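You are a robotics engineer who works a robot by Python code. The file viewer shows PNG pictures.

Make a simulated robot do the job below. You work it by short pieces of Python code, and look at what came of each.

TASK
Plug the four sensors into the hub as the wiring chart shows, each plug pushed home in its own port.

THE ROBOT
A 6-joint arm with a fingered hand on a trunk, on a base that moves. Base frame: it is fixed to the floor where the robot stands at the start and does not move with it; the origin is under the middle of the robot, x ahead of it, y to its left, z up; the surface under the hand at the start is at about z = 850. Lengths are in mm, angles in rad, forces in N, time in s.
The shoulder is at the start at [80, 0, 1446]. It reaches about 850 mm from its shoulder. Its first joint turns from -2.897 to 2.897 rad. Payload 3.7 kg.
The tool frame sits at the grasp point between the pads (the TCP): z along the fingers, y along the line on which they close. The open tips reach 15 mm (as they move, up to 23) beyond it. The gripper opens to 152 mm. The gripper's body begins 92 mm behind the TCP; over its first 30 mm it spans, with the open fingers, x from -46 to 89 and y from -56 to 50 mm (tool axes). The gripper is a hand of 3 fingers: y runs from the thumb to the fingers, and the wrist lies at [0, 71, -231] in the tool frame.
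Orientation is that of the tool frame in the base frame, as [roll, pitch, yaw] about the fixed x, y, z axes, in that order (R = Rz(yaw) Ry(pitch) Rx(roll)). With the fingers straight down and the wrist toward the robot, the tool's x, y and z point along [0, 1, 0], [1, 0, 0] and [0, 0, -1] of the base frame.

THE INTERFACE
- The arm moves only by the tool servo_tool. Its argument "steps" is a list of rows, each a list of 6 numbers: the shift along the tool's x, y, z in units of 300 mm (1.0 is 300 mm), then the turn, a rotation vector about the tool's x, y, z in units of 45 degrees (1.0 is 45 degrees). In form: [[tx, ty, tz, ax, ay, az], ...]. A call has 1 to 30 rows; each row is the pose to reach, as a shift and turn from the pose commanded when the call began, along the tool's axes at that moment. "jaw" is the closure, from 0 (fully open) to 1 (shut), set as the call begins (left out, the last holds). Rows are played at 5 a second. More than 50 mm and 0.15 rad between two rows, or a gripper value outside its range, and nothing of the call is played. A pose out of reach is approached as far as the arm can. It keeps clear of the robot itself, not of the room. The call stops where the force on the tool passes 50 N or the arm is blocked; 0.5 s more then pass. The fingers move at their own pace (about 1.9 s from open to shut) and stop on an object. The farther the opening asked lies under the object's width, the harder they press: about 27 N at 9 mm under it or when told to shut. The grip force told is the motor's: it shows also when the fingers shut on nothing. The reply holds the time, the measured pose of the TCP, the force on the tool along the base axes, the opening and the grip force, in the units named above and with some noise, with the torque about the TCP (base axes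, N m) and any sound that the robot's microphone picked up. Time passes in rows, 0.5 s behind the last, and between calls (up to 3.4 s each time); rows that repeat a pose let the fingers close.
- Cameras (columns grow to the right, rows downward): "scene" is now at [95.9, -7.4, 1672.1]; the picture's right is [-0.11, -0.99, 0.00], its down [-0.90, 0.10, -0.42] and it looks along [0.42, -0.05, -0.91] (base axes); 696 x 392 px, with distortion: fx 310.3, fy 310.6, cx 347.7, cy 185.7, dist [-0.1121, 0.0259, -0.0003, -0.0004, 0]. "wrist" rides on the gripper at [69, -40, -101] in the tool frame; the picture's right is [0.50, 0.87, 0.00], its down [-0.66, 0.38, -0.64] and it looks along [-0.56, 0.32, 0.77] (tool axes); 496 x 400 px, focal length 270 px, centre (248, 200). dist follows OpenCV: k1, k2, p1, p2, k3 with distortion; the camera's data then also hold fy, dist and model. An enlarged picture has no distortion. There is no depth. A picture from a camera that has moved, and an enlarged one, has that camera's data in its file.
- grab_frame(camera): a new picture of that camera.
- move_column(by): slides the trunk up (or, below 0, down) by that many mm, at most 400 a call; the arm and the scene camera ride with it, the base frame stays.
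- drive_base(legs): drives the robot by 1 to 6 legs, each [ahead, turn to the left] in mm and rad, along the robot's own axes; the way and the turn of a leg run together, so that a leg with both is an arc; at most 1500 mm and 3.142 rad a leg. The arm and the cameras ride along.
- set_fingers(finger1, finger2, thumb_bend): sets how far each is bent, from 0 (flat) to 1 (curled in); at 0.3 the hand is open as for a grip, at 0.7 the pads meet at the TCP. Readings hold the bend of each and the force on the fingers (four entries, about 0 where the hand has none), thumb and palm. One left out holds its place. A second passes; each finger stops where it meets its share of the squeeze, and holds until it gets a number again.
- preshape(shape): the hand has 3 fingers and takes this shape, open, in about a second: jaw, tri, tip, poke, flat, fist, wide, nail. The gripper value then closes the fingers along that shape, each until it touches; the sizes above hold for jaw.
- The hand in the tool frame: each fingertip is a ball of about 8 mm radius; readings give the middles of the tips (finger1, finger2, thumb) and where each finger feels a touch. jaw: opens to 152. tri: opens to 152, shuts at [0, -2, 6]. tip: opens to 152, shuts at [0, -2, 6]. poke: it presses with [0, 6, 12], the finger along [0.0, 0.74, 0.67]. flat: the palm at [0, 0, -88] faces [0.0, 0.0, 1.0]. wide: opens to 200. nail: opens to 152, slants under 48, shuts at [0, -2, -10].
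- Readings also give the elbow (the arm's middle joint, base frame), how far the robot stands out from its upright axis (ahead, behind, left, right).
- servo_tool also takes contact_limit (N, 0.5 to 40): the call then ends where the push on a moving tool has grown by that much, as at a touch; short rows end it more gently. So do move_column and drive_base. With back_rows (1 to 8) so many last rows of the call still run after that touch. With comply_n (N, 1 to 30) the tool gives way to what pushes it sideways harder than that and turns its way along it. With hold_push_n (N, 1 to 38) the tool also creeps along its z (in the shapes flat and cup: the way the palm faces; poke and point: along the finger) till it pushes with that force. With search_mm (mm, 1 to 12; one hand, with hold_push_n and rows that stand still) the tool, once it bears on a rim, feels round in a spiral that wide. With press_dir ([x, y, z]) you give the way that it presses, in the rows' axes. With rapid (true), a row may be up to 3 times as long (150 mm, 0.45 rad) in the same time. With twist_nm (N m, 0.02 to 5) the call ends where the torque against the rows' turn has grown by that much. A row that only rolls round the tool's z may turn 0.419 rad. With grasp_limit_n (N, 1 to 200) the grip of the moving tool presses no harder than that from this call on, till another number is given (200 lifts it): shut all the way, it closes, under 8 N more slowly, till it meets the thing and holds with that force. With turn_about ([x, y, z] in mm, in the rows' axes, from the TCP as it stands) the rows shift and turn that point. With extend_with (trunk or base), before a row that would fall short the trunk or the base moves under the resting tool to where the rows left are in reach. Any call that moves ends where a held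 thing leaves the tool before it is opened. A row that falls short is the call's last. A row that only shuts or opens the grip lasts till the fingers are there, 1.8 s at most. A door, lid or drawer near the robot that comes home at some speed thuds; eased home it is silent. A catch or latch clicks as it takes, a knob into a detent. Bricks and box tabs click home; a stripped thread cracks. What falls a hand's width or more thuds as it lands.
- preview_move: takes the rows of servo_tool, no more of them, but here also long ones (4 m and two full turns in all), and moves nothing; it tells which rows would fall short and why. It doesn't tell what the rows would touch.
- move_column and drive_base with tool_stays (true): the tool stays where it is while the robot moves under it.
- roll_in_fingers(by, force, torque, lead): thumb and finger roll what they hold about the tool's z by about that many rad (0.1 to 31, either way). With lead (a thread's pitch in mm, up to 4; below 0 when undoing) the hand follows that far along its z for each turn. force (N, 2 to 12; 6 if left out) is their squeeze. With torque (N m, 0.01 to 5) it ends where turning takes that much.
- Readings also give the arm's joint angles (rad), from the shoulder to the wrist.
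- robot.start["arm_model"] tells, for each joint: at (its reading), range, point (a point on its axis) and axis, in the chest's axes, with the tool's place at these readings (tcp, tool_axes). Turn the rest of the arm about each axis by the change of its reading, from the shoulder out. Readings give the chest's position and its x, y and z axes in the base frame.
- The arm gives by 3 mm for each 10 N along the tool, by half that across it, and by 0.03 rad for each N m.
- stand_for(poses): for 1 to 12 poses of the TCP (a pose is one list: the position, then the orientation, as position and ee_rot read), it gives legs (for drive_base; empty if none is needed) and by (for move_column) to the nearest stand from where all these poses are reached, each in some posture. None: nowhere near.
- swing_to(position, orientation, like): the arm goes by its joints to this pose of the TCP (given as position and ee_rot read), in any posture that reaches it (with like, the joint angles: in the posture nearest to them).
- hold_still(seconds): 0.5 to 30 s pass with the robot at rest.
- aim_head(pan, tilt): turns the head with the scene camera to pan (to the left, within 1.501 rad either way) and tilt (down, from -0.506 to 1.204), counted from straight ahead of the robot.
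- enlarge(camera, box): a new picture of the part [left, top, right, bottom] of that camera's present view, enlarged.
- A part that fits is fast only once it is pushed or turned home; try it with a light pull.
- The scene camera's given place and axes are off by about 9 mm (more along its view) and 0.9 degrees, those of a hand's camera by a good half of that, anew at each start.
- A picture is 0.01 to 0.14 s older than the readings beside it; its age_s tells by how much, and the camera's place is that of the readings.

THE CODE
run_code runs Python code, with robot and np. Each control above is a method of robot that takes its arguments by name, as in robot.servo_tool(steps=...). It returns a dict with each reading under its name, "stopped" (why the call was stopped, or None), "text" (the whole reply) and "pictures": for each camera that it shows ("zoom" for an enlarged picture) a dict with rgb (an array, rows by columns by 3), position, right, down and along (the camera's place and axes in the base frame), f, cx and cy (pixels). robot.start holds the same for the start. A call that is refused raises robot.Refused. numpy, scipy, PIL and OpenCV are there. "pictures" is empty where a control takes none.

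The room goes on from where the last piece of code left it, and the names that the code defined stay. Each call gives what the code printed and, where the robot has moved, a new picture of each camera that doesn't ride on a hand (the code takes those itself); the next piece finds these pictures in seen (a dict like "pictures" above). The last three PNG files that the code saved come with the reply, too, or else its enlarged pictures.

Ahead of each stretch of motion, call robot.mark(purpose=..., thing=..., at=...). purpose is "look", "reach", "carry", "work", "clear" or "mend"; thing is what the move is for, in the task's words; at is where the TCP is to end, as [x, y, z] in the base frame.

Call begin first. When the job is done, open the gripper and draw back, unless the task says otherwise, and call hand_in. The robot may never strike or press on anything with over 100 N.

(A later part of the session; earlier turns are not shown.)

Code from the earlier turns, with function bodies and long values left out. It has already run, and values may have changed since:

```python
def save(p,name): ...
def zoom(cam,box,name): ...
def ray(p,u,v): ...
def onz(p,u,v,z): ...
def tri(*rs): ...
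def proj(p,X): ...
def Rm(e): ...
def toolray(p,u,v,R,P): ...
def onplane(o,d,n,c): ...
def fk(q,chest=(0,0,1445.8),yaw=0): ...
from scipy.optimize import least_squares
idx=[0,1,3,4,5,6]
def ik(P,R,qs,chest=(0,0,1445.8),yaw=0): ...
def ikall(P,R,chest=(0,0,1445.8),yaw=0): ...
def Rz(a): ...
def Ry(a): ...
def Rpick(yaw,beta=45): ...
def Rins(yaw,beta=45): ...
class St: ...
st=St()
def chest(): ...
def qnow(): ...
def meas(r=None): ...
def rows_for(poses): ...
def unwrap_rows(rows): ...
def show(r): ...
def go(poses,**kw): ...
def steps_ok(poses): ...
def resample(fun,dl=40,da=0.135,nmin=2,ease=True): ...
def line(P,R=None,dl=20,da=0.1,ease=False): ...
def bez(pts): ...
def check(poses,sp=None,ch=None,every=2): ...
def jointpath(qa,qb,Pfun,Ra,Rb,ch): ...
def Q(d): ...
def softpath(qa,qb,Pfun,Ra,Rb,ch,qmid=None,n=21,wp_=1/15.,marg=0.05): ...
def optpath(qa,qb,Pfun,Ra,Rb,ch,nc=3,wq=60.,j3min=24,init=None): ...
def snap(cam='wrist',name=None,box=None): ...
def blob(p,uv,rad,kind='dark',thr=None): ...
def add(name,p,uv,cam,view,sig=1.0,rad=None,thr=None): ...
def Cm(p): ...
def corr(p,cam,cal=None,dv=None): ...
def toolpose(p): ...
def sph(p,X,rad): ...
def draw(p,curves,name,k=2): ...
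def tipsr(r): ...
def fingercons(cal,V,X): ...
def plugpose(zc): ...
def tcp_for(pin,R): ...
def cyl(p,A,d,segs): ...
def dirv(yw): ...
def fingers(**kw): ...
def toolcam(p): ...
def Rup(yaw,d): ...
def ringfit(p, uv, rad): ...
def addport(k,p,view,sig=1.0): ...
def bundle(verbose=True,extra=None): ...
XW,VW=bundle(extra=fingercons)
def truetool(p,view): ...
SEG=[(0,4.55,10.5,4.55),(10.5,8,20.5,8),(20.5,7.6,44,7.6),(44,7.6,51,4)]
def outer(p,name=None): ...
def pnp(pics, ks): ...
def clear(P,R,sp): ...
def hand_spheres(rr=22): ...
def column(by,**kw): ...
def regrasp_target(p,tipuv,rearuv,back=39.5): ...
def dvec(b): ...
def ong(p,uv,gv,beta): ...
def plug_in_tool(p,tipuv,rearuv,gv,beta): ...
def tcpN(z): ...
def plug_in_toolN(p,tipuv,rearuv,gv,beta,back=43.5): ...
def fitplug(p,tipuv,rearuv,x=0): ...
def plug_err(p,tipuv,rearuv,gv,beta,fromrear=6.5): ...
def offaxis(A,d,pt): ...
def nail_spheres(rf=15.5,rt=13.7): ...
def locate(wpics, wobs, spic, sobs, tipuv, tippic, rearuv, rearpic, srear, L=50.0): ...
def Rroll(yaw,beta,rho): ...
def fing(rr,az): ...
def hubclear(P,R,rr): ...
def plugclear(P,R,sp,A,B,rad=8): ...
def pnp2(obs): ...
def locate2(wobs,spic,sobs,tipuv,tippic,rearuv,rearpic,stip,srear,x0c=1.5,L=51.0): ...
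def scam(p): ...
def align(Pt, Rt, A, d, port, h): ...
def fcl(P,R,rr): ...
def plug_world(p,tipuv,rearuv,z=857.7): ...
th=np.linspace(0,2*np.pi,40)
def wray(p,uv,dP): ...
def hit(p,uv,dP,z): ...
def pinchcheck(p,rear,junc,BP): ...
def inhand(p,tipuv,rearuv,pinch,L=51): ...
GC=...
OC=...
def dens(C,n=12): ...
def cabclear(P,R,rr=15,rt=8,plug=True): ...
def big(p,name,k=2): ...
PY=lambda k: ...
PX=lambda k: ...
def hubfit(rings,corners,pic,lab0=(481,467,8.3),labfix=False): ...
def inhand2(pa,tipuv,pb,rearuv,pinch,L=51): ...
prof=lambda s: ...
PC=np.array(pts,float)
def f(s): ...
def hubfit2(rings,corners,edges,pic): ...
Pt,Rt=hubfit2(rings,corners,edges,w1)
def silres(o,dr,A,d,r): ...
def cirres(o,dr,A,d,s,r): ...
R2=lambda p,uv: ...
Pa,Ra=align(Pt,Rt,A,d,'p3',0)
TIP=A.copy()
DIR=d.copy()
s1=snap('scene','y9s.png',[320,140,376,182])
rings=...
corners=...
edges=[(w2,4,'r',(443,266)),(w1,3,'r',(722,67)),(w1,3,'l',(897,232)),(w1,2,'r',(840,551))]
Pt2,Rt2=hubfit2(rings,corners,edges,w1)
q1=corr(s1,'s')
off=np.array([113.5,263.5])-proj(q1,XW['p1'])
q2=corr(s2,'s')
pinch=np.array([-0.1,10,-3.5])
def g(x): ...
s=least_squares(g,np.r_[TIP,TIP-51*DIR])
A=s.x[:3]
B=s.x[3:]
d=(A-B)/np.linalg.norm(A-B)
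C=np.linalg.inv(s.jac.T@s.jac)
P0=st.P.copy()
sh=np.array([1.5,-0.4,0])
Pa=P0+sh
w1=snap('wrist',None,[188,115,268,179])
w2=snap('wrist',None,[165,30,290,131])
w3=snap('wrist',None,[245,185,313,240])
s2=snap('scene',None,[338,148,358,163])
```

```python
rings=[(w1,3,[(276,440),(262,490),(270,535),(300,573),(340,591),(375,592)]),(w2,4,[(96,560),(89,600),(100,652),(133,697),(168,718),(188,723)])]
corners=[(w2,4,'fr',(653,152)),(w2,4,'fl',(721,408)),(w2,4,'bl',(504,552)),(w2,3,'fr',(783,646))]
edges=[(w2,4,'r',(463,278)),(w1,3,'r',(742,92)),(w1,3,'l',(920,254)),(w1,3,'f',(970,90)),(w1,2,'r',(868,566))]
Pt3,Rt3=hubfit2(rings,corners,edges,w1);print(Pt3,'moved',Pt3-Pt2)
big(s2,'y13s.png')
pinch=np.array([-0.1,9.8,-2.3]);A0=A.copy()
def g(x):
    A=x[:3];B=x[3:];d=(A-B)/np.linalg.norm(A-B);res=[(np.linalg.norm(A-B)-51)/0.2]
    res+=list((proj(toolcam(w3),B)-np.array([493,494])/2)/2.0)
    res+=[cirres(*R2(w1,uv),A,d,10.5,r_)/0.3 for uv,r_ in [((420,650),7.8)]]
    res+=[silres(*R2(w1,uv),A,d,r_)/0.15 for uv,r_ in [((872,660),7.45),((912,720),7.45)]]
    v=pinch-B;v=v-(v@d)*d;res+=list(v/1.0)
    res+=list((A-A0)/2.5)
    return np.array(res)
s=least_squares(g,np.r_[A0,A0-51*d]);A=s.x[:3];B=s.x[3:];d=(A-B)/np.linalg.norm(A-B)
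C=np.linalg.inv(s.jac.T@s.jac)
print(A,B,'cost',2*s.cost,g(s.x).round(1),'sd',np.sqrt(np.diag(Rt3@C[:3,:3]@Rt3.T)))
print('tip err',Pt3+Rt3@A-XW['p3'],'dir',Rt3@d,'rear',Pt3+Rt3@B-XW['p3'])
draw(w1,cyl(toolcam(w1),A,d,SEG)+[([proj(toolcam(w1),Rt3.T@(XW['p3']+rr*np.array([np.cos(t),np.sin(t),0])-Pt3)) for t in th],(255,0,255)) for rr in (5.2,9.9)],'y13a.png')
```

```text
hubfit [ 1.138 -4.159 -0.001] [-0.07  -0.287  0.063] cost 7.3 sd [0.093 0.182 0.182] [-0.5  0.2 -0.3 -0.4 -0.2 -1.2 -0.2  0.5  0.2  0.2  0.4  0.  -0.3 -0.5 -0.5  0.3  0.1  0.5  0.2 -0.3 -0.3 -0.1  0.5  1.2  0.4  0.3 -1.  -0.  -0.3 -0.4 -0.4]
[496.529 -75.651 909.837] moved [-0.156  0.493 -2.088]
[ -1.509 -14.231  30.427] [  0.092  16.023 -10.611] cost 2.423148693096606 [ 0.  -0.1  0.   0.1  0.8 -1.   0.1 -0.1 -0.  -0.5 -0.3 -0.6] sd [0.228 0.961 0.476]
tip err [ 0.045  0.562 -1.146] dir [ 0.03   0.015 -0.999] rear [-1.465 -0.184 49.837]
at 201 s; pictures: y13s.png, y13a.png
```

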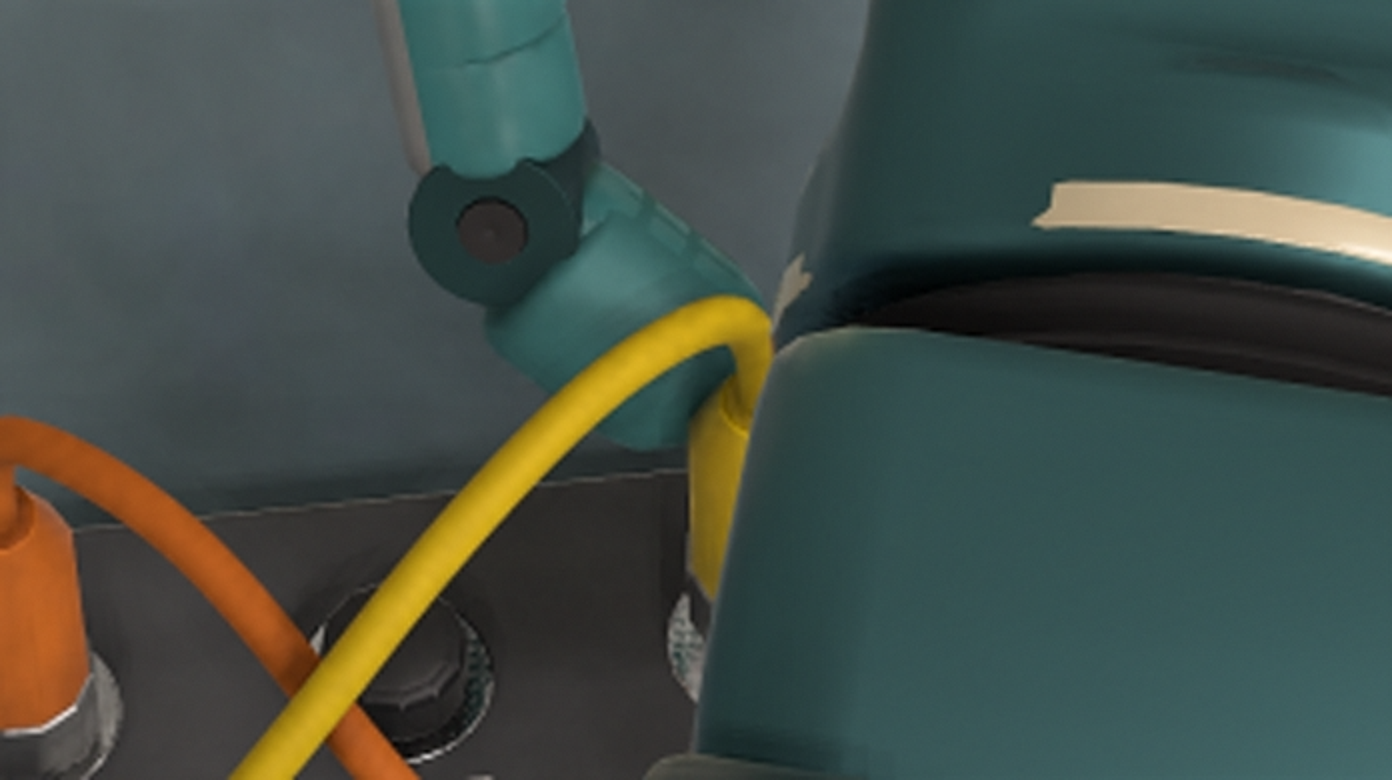

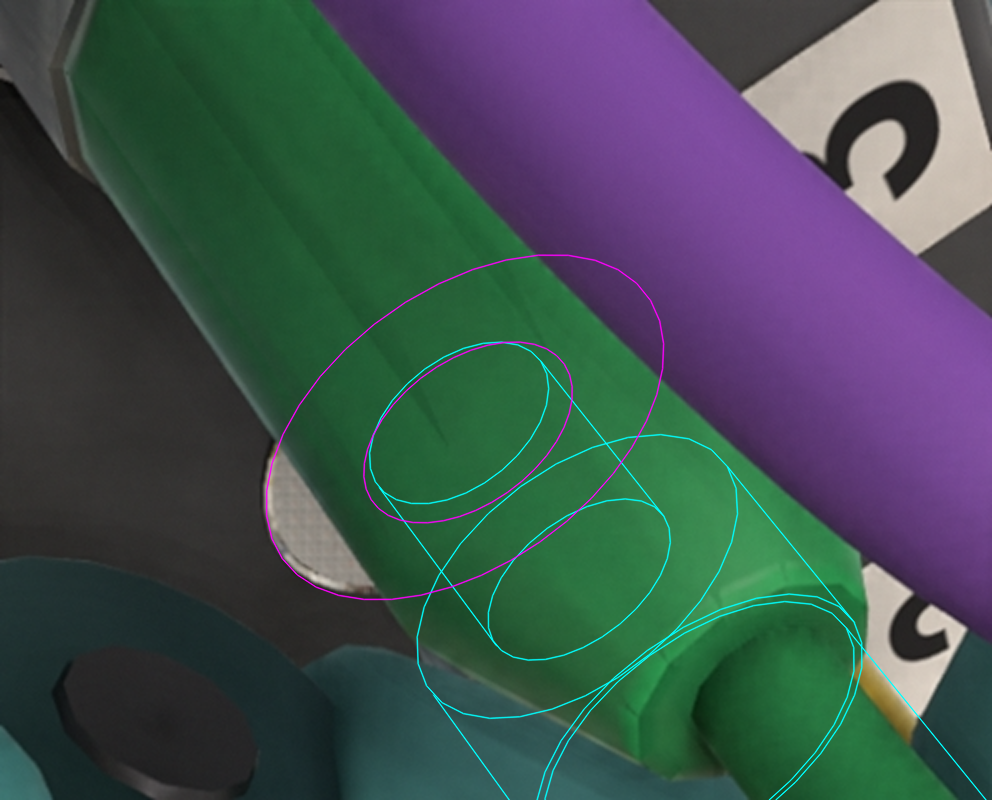

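```python
P0=st.P.copy();sh=np.array([1.1,-0.9,0])
robot.mark(purpose='work',thing='yellow plug (B1): push home in port 3',at=(P0+sh-[0,0,11]).round(1).tolist())
r=go([(P0+sh*min(1,z/3)-[0,0,z],Ra) for z in (1.2,3,5.2,7.5,10,12.5,14.8,16.8,18.3)],jaw=1.0,grasp_limit_n=24,contact_limit=21)
pw=snap('wrist','y14w.png');s2=snap('scene','y14s.png',[330,143,376,175]);w1=snap('wrist',None,[188,125,288,205]);big(w1,'y14a.png')
```

```text
t 203.0 | stopped None | position [496.8, -74.0, 899.2] | ee_rot [2.506, 0.001, -2.458] | ft_force [-2.5, 2.3, 20.4] | torque [0.14, 0.18, -0.02] | gripper_width 1.0 | finger_force 23.9 | bend [0.71, 0.71, 0.96] | finger forces [24.9, 24.6, 0.1, 0.1, 9.4, 0.0] | fingertips [[14.4, 8.4, -7.5], [-14.3, 8.1, -7.0], [-0.2, 7.0, -22.0]] | q [  16.   35.   61.   -2.  -94. -145.] chest [-3.4, 0.7, 1386.7]
   touch [[6.6, 10.2, -0.2], [-6.8, 9.6, -1.4], [-0.9, 13.4, -16.6]]
   joints allow a turn about the tool's z of [0.873, -0.524]
   heard snap
at 203 s; pictures: scene, y14w.png, y14s.png, y14a.png
```

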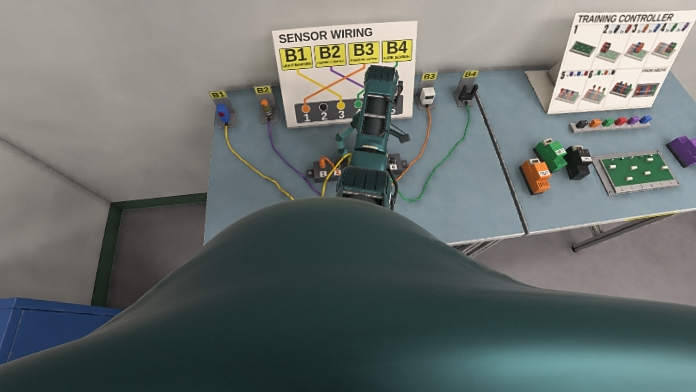

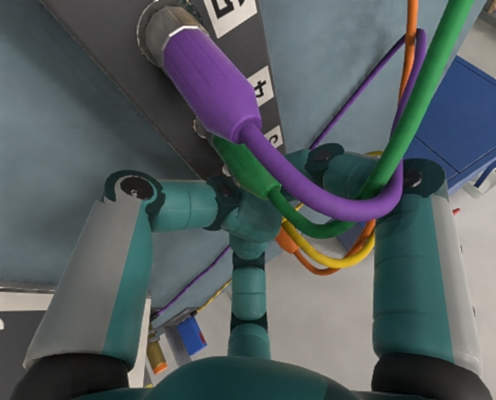

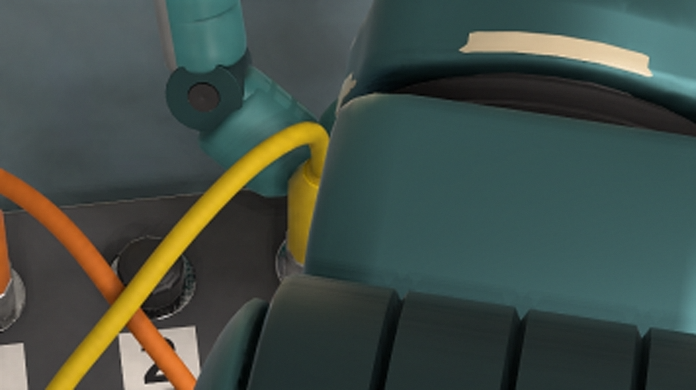

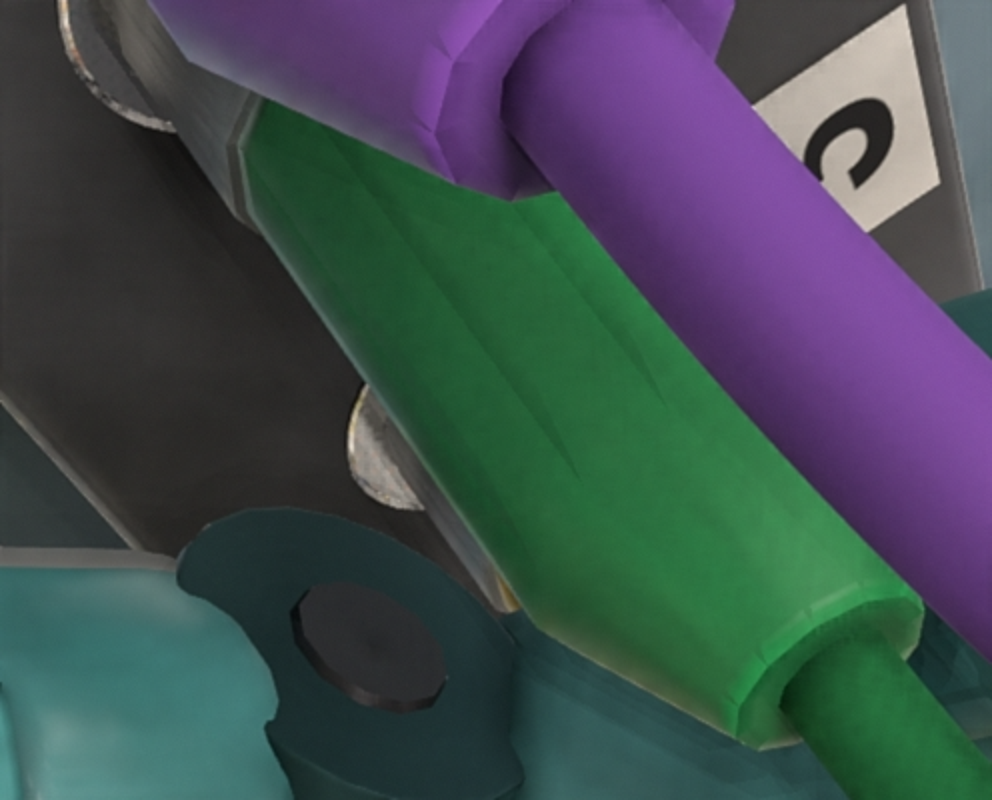

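```python
P0=st.P.copy()
robot.mark(purpose='work',thing='yellow plug (B1): light pull to check it holds',at=(P0+[0,0,9]).round(1).tolist())
r=go([(P0+[0,0,z],Ra) for z in (3.5,6.8,9.0)])
w1=snap('wrist',None,[188,125,288,205]);big(w1,'y15a.png');s2=snap('scene','y15s.png',[330,143,376,175])
```

```text
t 204.1 | stopped None | position [495.5, -73.6, 900.2] | ee_rot [2.508, -0.003, -2.461] | ft_force [0.8, 0.5, 1.5] | torque [0.02, 0.09, 0.0] | gripper_width 0.1 | finger_force 24.2 | bend [0.71, 0.71, 0.95] | finger forces [24.6, 25.1, 0.0, 0.1, 6.9, 0.0] | fingertips [[13.7, 7.6, -6.0], [-14.4, 8.5, -7.1], [-0.2, 7.3, -21.1]] | q [  16.   35.   63.   -2.  -95. -145.] chest [-0.0, 0.8, 1385.6]
   touch [[7.0, 10.2, 0.9], [-6.4, 10.2, 1.0], [-0.1, 15.2, -14.8]]
   joints allow a turn about the tool's z of [0.873, -0.524]
at 204 s; pictures: scene, y15a.png, y15s.png
```

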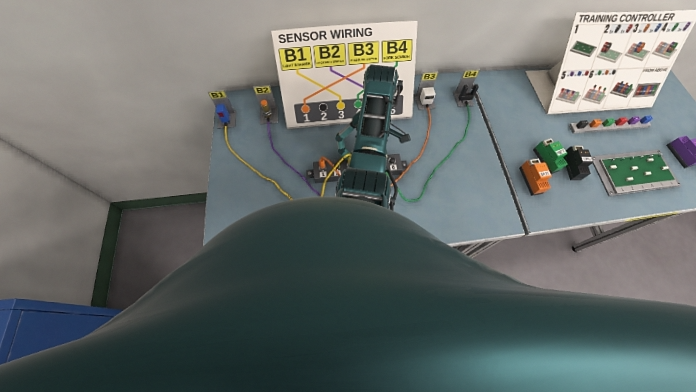

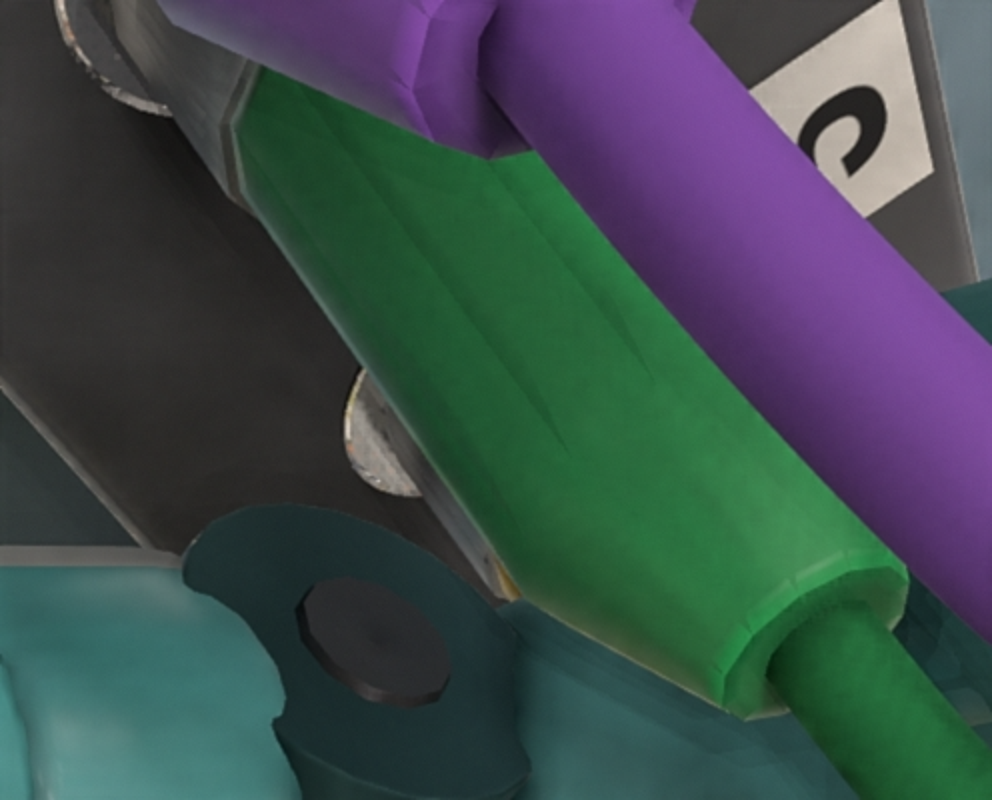

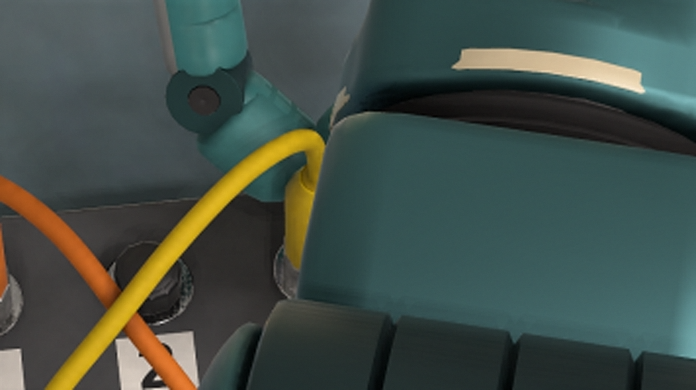

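```python
r=go([(st.P+[0,0,1.6],Ra)])
w1=snap('wrist',None,[188,125,288,205]);big(w1,'y16a.png')
YC=np.array([(493.6,-70.3,880),(493.6,-70.3,919),(489,-65,945),(478,-52,951),(455,-30,945),(425,-15,925),(395,0,895)],float)
CAB=np.vstack([dens(GC),dens(OC),dens(PC),dens(YC)]);CR=np.where((CAB[:,2]<920)&(CAB[:,0]>492),8,2.3)
offi=np.array([-1.5,2.2,2.0])
P0=st.P.copy();hb=dirv(-51);P1=P0+[0,0,62]+hb*6
head=[(P0+[0,0,z]+hb*h,Ra) for z,h in ((-0.5,0),(-0.8,0),(-0.8,0),(-0.3,0),(1.5,0),(6,0),(15,0),(30,1),(48,3),(62,6))]
q=qnow()
for P,R in head:
    q,e=ik(P,R,q,chest());print(P.round(),np.degrees(q[idx]).round(),round(e,1),cabclear(P-offi,R,20,19.5,False))
Rf=Rpick(-20,12);Pf_=np.array([450,110,1040.]);qf,e=ik(Pf_,Rf,np.radians([-20,0,0,115,-20,-80,-150]),chest());print(np.degrees(qf[idx]).round(),e)
Pf=bez([P1,P1+[0,10,75],Pf_+[15,-60,10],Pf_]);f1=optpath(q,qf,Pf,Ra,Rf,chest(),wq=40);tail=resample(f1,30,0.12)
def opensph(rr):
    z=-10 if rr<35 else min(6,-10+(rr-35)*0.8);s=[]
    for az in (30,150,270):
        c,sn=np.cos(np.radians(az)),np.sin(np.radians(az));a=np.array([rr*c,rr*sn,z]);b=np.array([max(rr+12,50+rr*.55)*c,max(rr+12,50+rr*.55)*sn,-42]);k=np.array([(rr+21.6)*c,(rr+21.6)*sn,-15.6]) if rr<35 else (a+b)/2
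        s+=[a,(a+k)/2,k,(k+b)/2,b]
    return np.array(s)
for i,(P,R) in enumerate(tail):
    q,e=ik(P,R,q,chest());rr=min(84,20+42*((i+1)*0.2+0.3));X=P+opensph(rr)@R.T
    print(i,P.round(),np.degrees(q[idx]).round(),round(e,1),round(rr),(np.linalg.norm(X[:,None]-CAB[None],axis=2)-12-CR[None]).min().round(),X[:,2].min().round(),clear(P,R,hand_spheres())[2:4])
print(robot.preview_move(steps=unwrap_rows(rows_for(head+tail)))['text'])
```

```text
t 205.0 | stopped None | position [497.9, -73.7, 901.7] | ee_rot [2.511, 0.002, -2.459] | ft_force [0.4, 0.8, -2.6] | torque [0.05, 0.05, -0.01] | gripper_width 0.1 | finger_force 24.4 | bend [0.71, 0.71, 0.92] | finger forces [25.9, 25.8, 0.0, 0.1, 7.0, 0.0] | fingertips [[14.4, 7.7, -4.8], [-13.5, 8.0, -5.6], [0.1, 7.3, -19.2]] | q [  16.   34.   64.   -2.  -95. -145.] chest [0.3, 0.6, 1385.6]
   touch [[6.9, 9.9, 1.8], [-6.6, 9.8, 2.2], [0.0, 16.2, -14.5]]
   joints allow a turn about the tool's z of [0.873, -0.524]
[498. -75. 902.] [  16.   34.   65.   -2.  -96. -146.] 0.0 [-12.8   5.5  31.2]
[498. -75. 902.] [  16.   34.   65.   -2.  -96. -146.] 0.0 [-13.    5.3  31. ]
[498. -75. 902.] [  16.   34.   65.   -2.  -96. -146.] 0.0 [-13.    5.3  31. ]
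[498. -75. 903.] [  16.   34.   65.   -2.  -96. -146.] 0.0 [-12.7   5.7  31.3]
[498. -75. 904.] [  16.   34.   65.   -2.  -96. -146.] 0.0 [-11.1   7.1  32.6]
[498. -75. 909.] [  16.   34.   66.   -2.  -97. -146.] 0.0 [-8.5 10.8 35.9]
[498. -75. 918.] [  16.   35.   68.   -2.  -99. -146.] 0.0 [-2.9 18.9 43.2]
[498. -75. 933.] [  16.   35.   70.   -2. -102. -146.] 0.0 [ 6.4 33.3 56.6]
[500. -77. 951.] [  17.   36.   72.   -2. -105. -146.] 0.0 [17.4 51.1 73.8]
[501. -79. 965.] [  17.   37.   73.   -2. -107. -146.] 0.0 [22.8 65.2 84.1]
[ -30.   14.  130.  -38. -101. -152.] 1.1030734409104787e-11
0 [502. -78. 970.] [  16.   36.   77.   -3. -107. -148.] 0.0 41 23.0 951.0 [143. 105.]
1 [503. -75. 980.] [  14.   34.   85.   -6. -108. -150.] 0.0 49 30.0 955.0 [149. 108.]
2 [502. -69. 992.] [  11.   32.   92.   -9. -109. -153.] 0.0 58 40.0 964.0 [158. 116.]
3 [ 499.  -58. 1004.] [   8.   29.  100.  -12. -109. -155.] 0.0 66 54.0 979.0 [169. 128.]
4 [ 494.  -41. 1017.] [   4.   27.  108.  -16. -110. -156.] 0.0 75 69.0 996.0 [183. 144.]
5 [ 487.  -18. 1028.] [  -1.   24.  115.  -21. -110. -157.] 0.0 83 81.0 1013.0 [198. 161.]
6 [ 479.    8. 1036.] [  -7.   22.  120.  -25. -109. -157.] 0.0 84 86.0 1027.0 [212. 175.]
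7 [ 472.   34. 1041.] [ -12.   20.  124.  -28. -109. -156.] 0.0 84 93.0 1033.0 [223. 184.]
8 [ 464.   60. 1043.] [ -18.   18.  127.  -31. -107. -155.] 0.0 84 100.0 1033.0 [233. 192.]
9 [ 456.   86. 1043.] [ -24.   16.  129.  -35. -105. -154.] 0.0 84 108.0 1031.0 [240. 198.]
10 [ 452.  102. 1041.] [ -28.   15.  129.  -37. -102. -153.] 0.0 84 112.0 1027.0 [243. 201.]
11 [ 450.  110. 1040.] [ -30.   14.  130.  -38. -101. -152.] 0.0 84 114.0 1025.0 [244. 203.]
every row is in reach
fingertips at the last pose, as now bent (base frame): [[436.0, 101.0, 1041.0], [445.0, 127.0, 1042.0], [437.0, 116.0, 1055.0]]
at 205 s; pictures: scene, y16a.png
```

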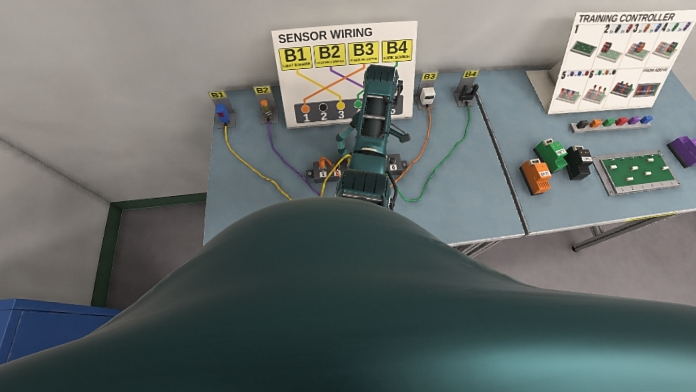

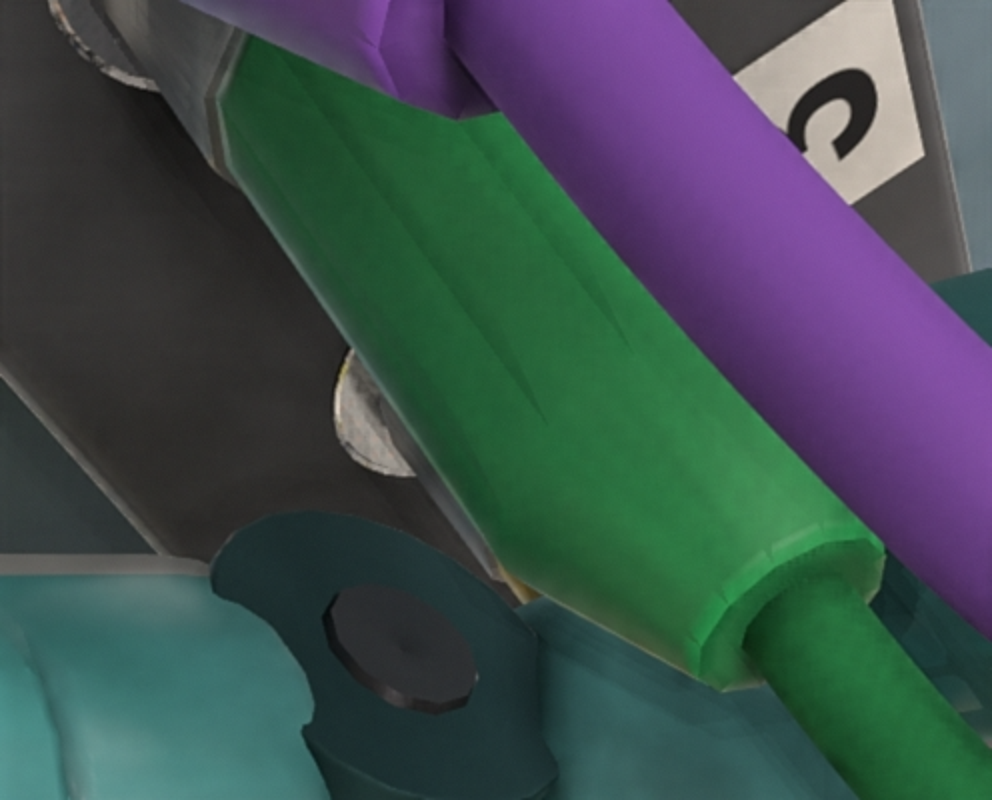

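```python
robot.mark(purpose='clear',thing='yellow plug (B1): let go and draw back',at=Pf_.tolist())
r=go(head,jaw=0.84)
pw=snap('wrist','z1w.png')
if not r['stopped'] and np.linalg.norm(r['ft_force'])<3 and max(r['finger forces'])<1:
    r=go(tail,jaw=0.0)
    pw2=snap('wrist','z2w.png');s4=snap('scene','z2s.png',[305,135,415,197])
```

```text
t 208.1 | stopped None | position [501.9, -79.4, 964.5] | ee_rot [2.516, 0.002, -2.459] | ft_force [-0.5, 0.1, 0.5] | torque [0.0, -0.02, 0.04] | gripper_width 24.6 | finger_force 0.1 | bend [0.69, 0.7, 0.56] | finger forces [0.0, 0.1, 0.0, 0.1, 0.0, 0.0] | fingertips [[18.5, 10.7, -10.1], [-18.2, 11.0, -10.6], [-0.1, -20.0, -8.6]] | q [  17.   37.   73.   -2. -107. -146.] chest [0.2, 0.6, 1385.7]
   joints allow a turn about the tool's z of [0.524, -0.524]
t 211.0 | stopped None | position [449.3, 113.2, 1038.4] | ee_rot [-2.932, -0.006, -1.922] | ft_force [0.0, 0.4, -0.3] | torque [0.04, -0.02, 0.0] | gripper_width 151.8 | finger_force 0.0 | bend [0.3, 0.3, 0.3] | finger forces [0.0, 0.1, 0.0, 0.0, 0.0, 0.0] | fingertips [[72.7, 42.4, 6.0], [-73.0, 41.5, 5.2], [-0.3, -83.9, 6.5]] | q [ -30.   14.  129.  -38. -101. -152.] chest [0.2, 0.9, 1385.7]
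   joints allow a turn about the tool's z of [0.524, -0.349]
at 211 s; pictures: scene, z1w.png, z2w.png, z2s.png
```

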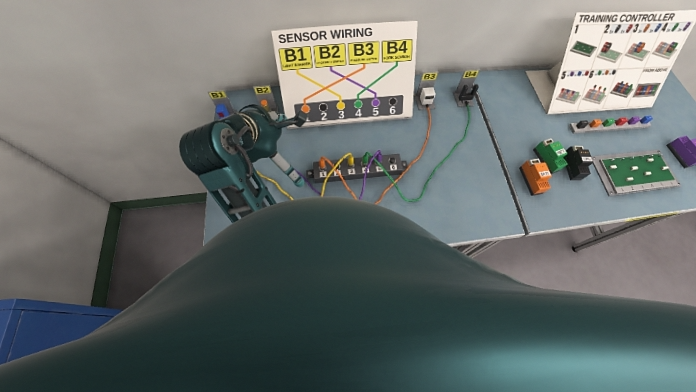

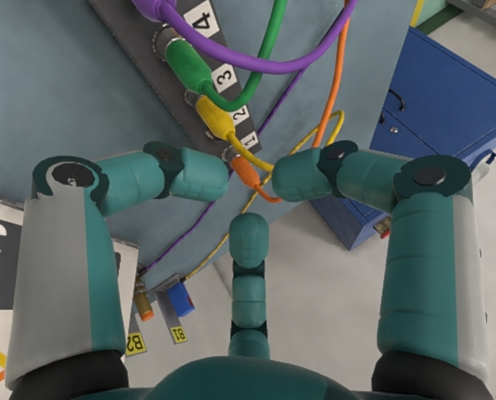

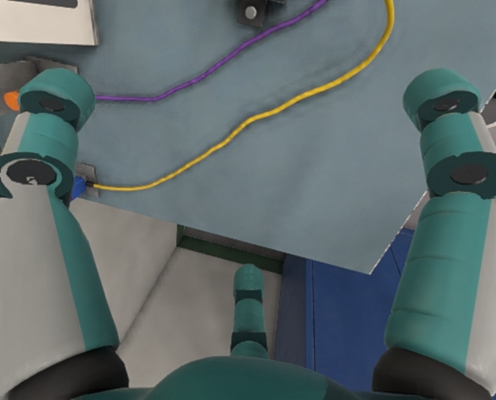

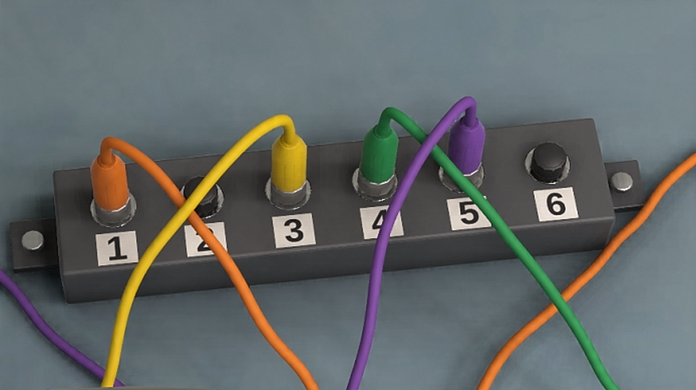

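```python
sa=snap('scene',None,[308,143,364,175]);sb=snap('scene',None,[348,141,404,173]);sc_=snap('scene','z3c.png',[200,15,490,178])
for p,name,ks in ((sa,'z3a.png',(1,3)),(sb,'z3b.png',(4,5))):
    q_=corr(p,'s');q4=corr(s4,'s');off=(np.array([547.5,164])-proj(q4,np.array([PX(6),PY(6),878.])))/s4['f'];q_['cx']+=off[0]*p['f'];q_['cy']+=off[1]*p['f']
    cv=[]
    for k in ks:
        c=np.array([PX(k),PY(k),878.])
        for h,rr,col in ((-0.3,9.9,(255,0,255)),(40.5,4,(0,255,255))): cv.append(([proj(q_,c+[rr*np.cos(t),rr*np.sin(t),h]) for t in th],col))
    draw(p,cv,name)
```

```text
at 211 s; pictures: z3c.png, z3a.png, z3b.png
```

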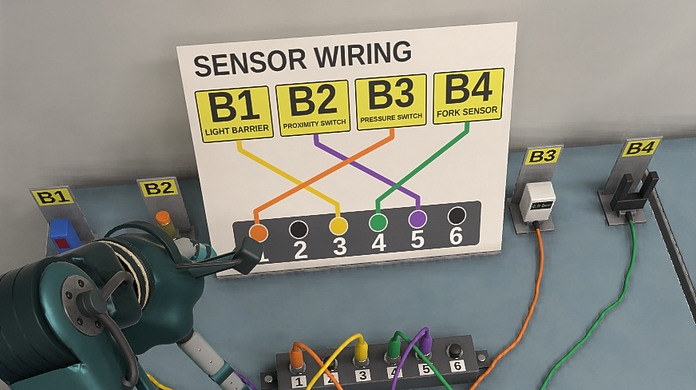

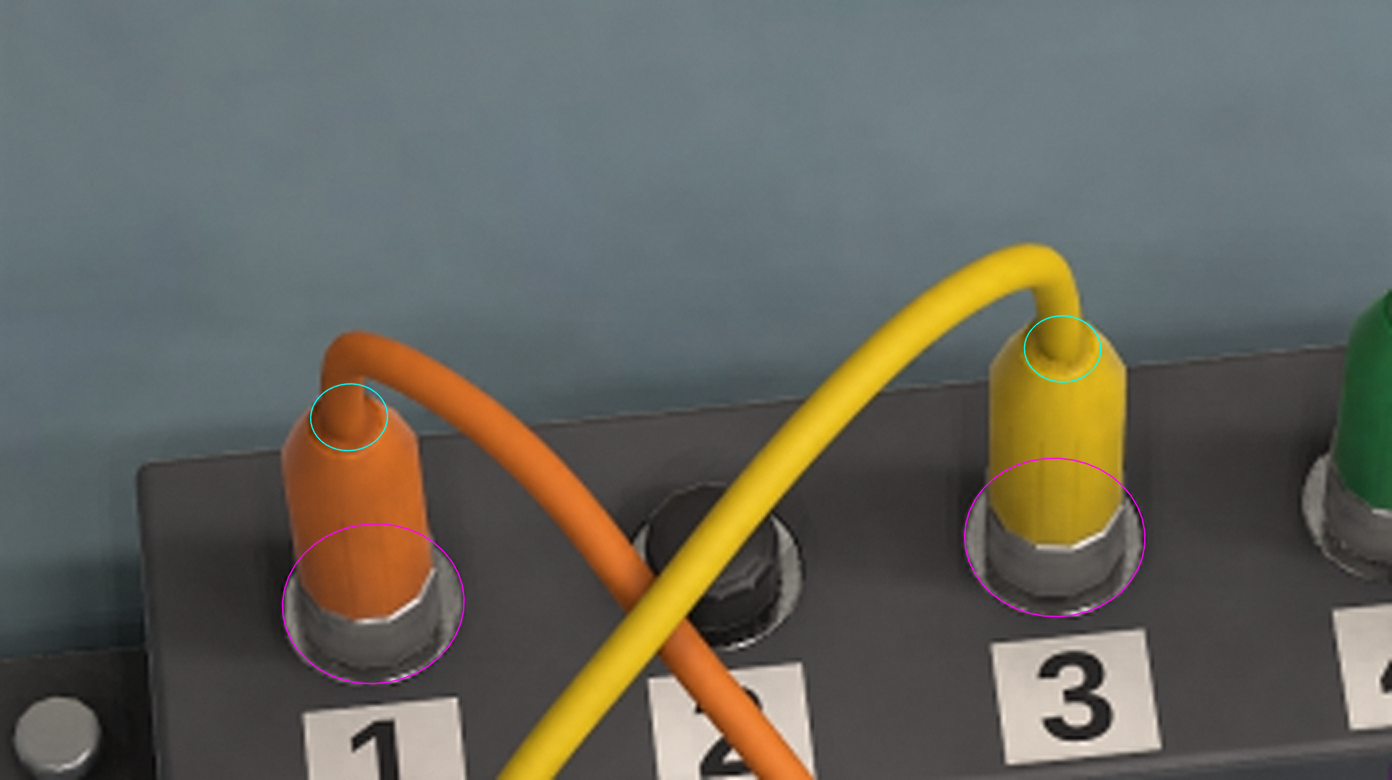

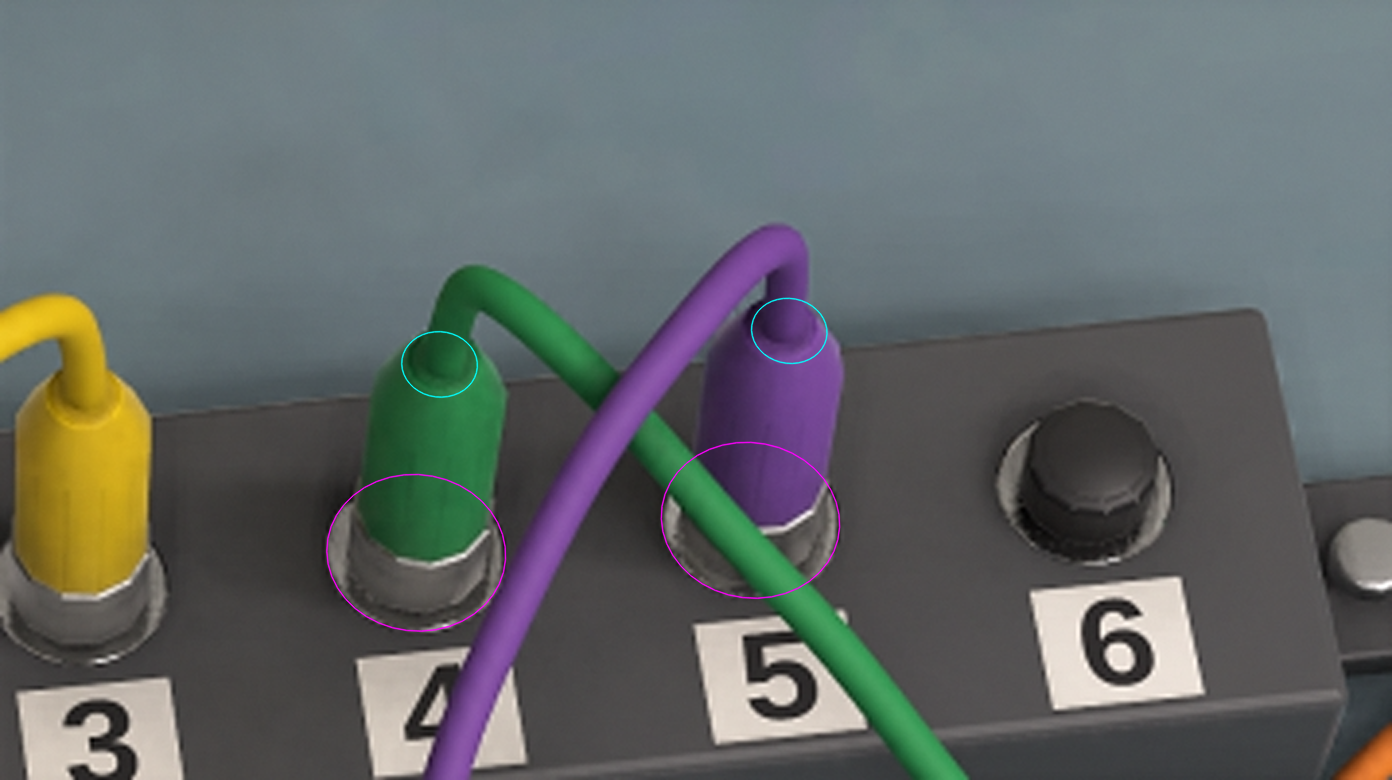

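Request:
hand_in()

```text
Handed in.
```

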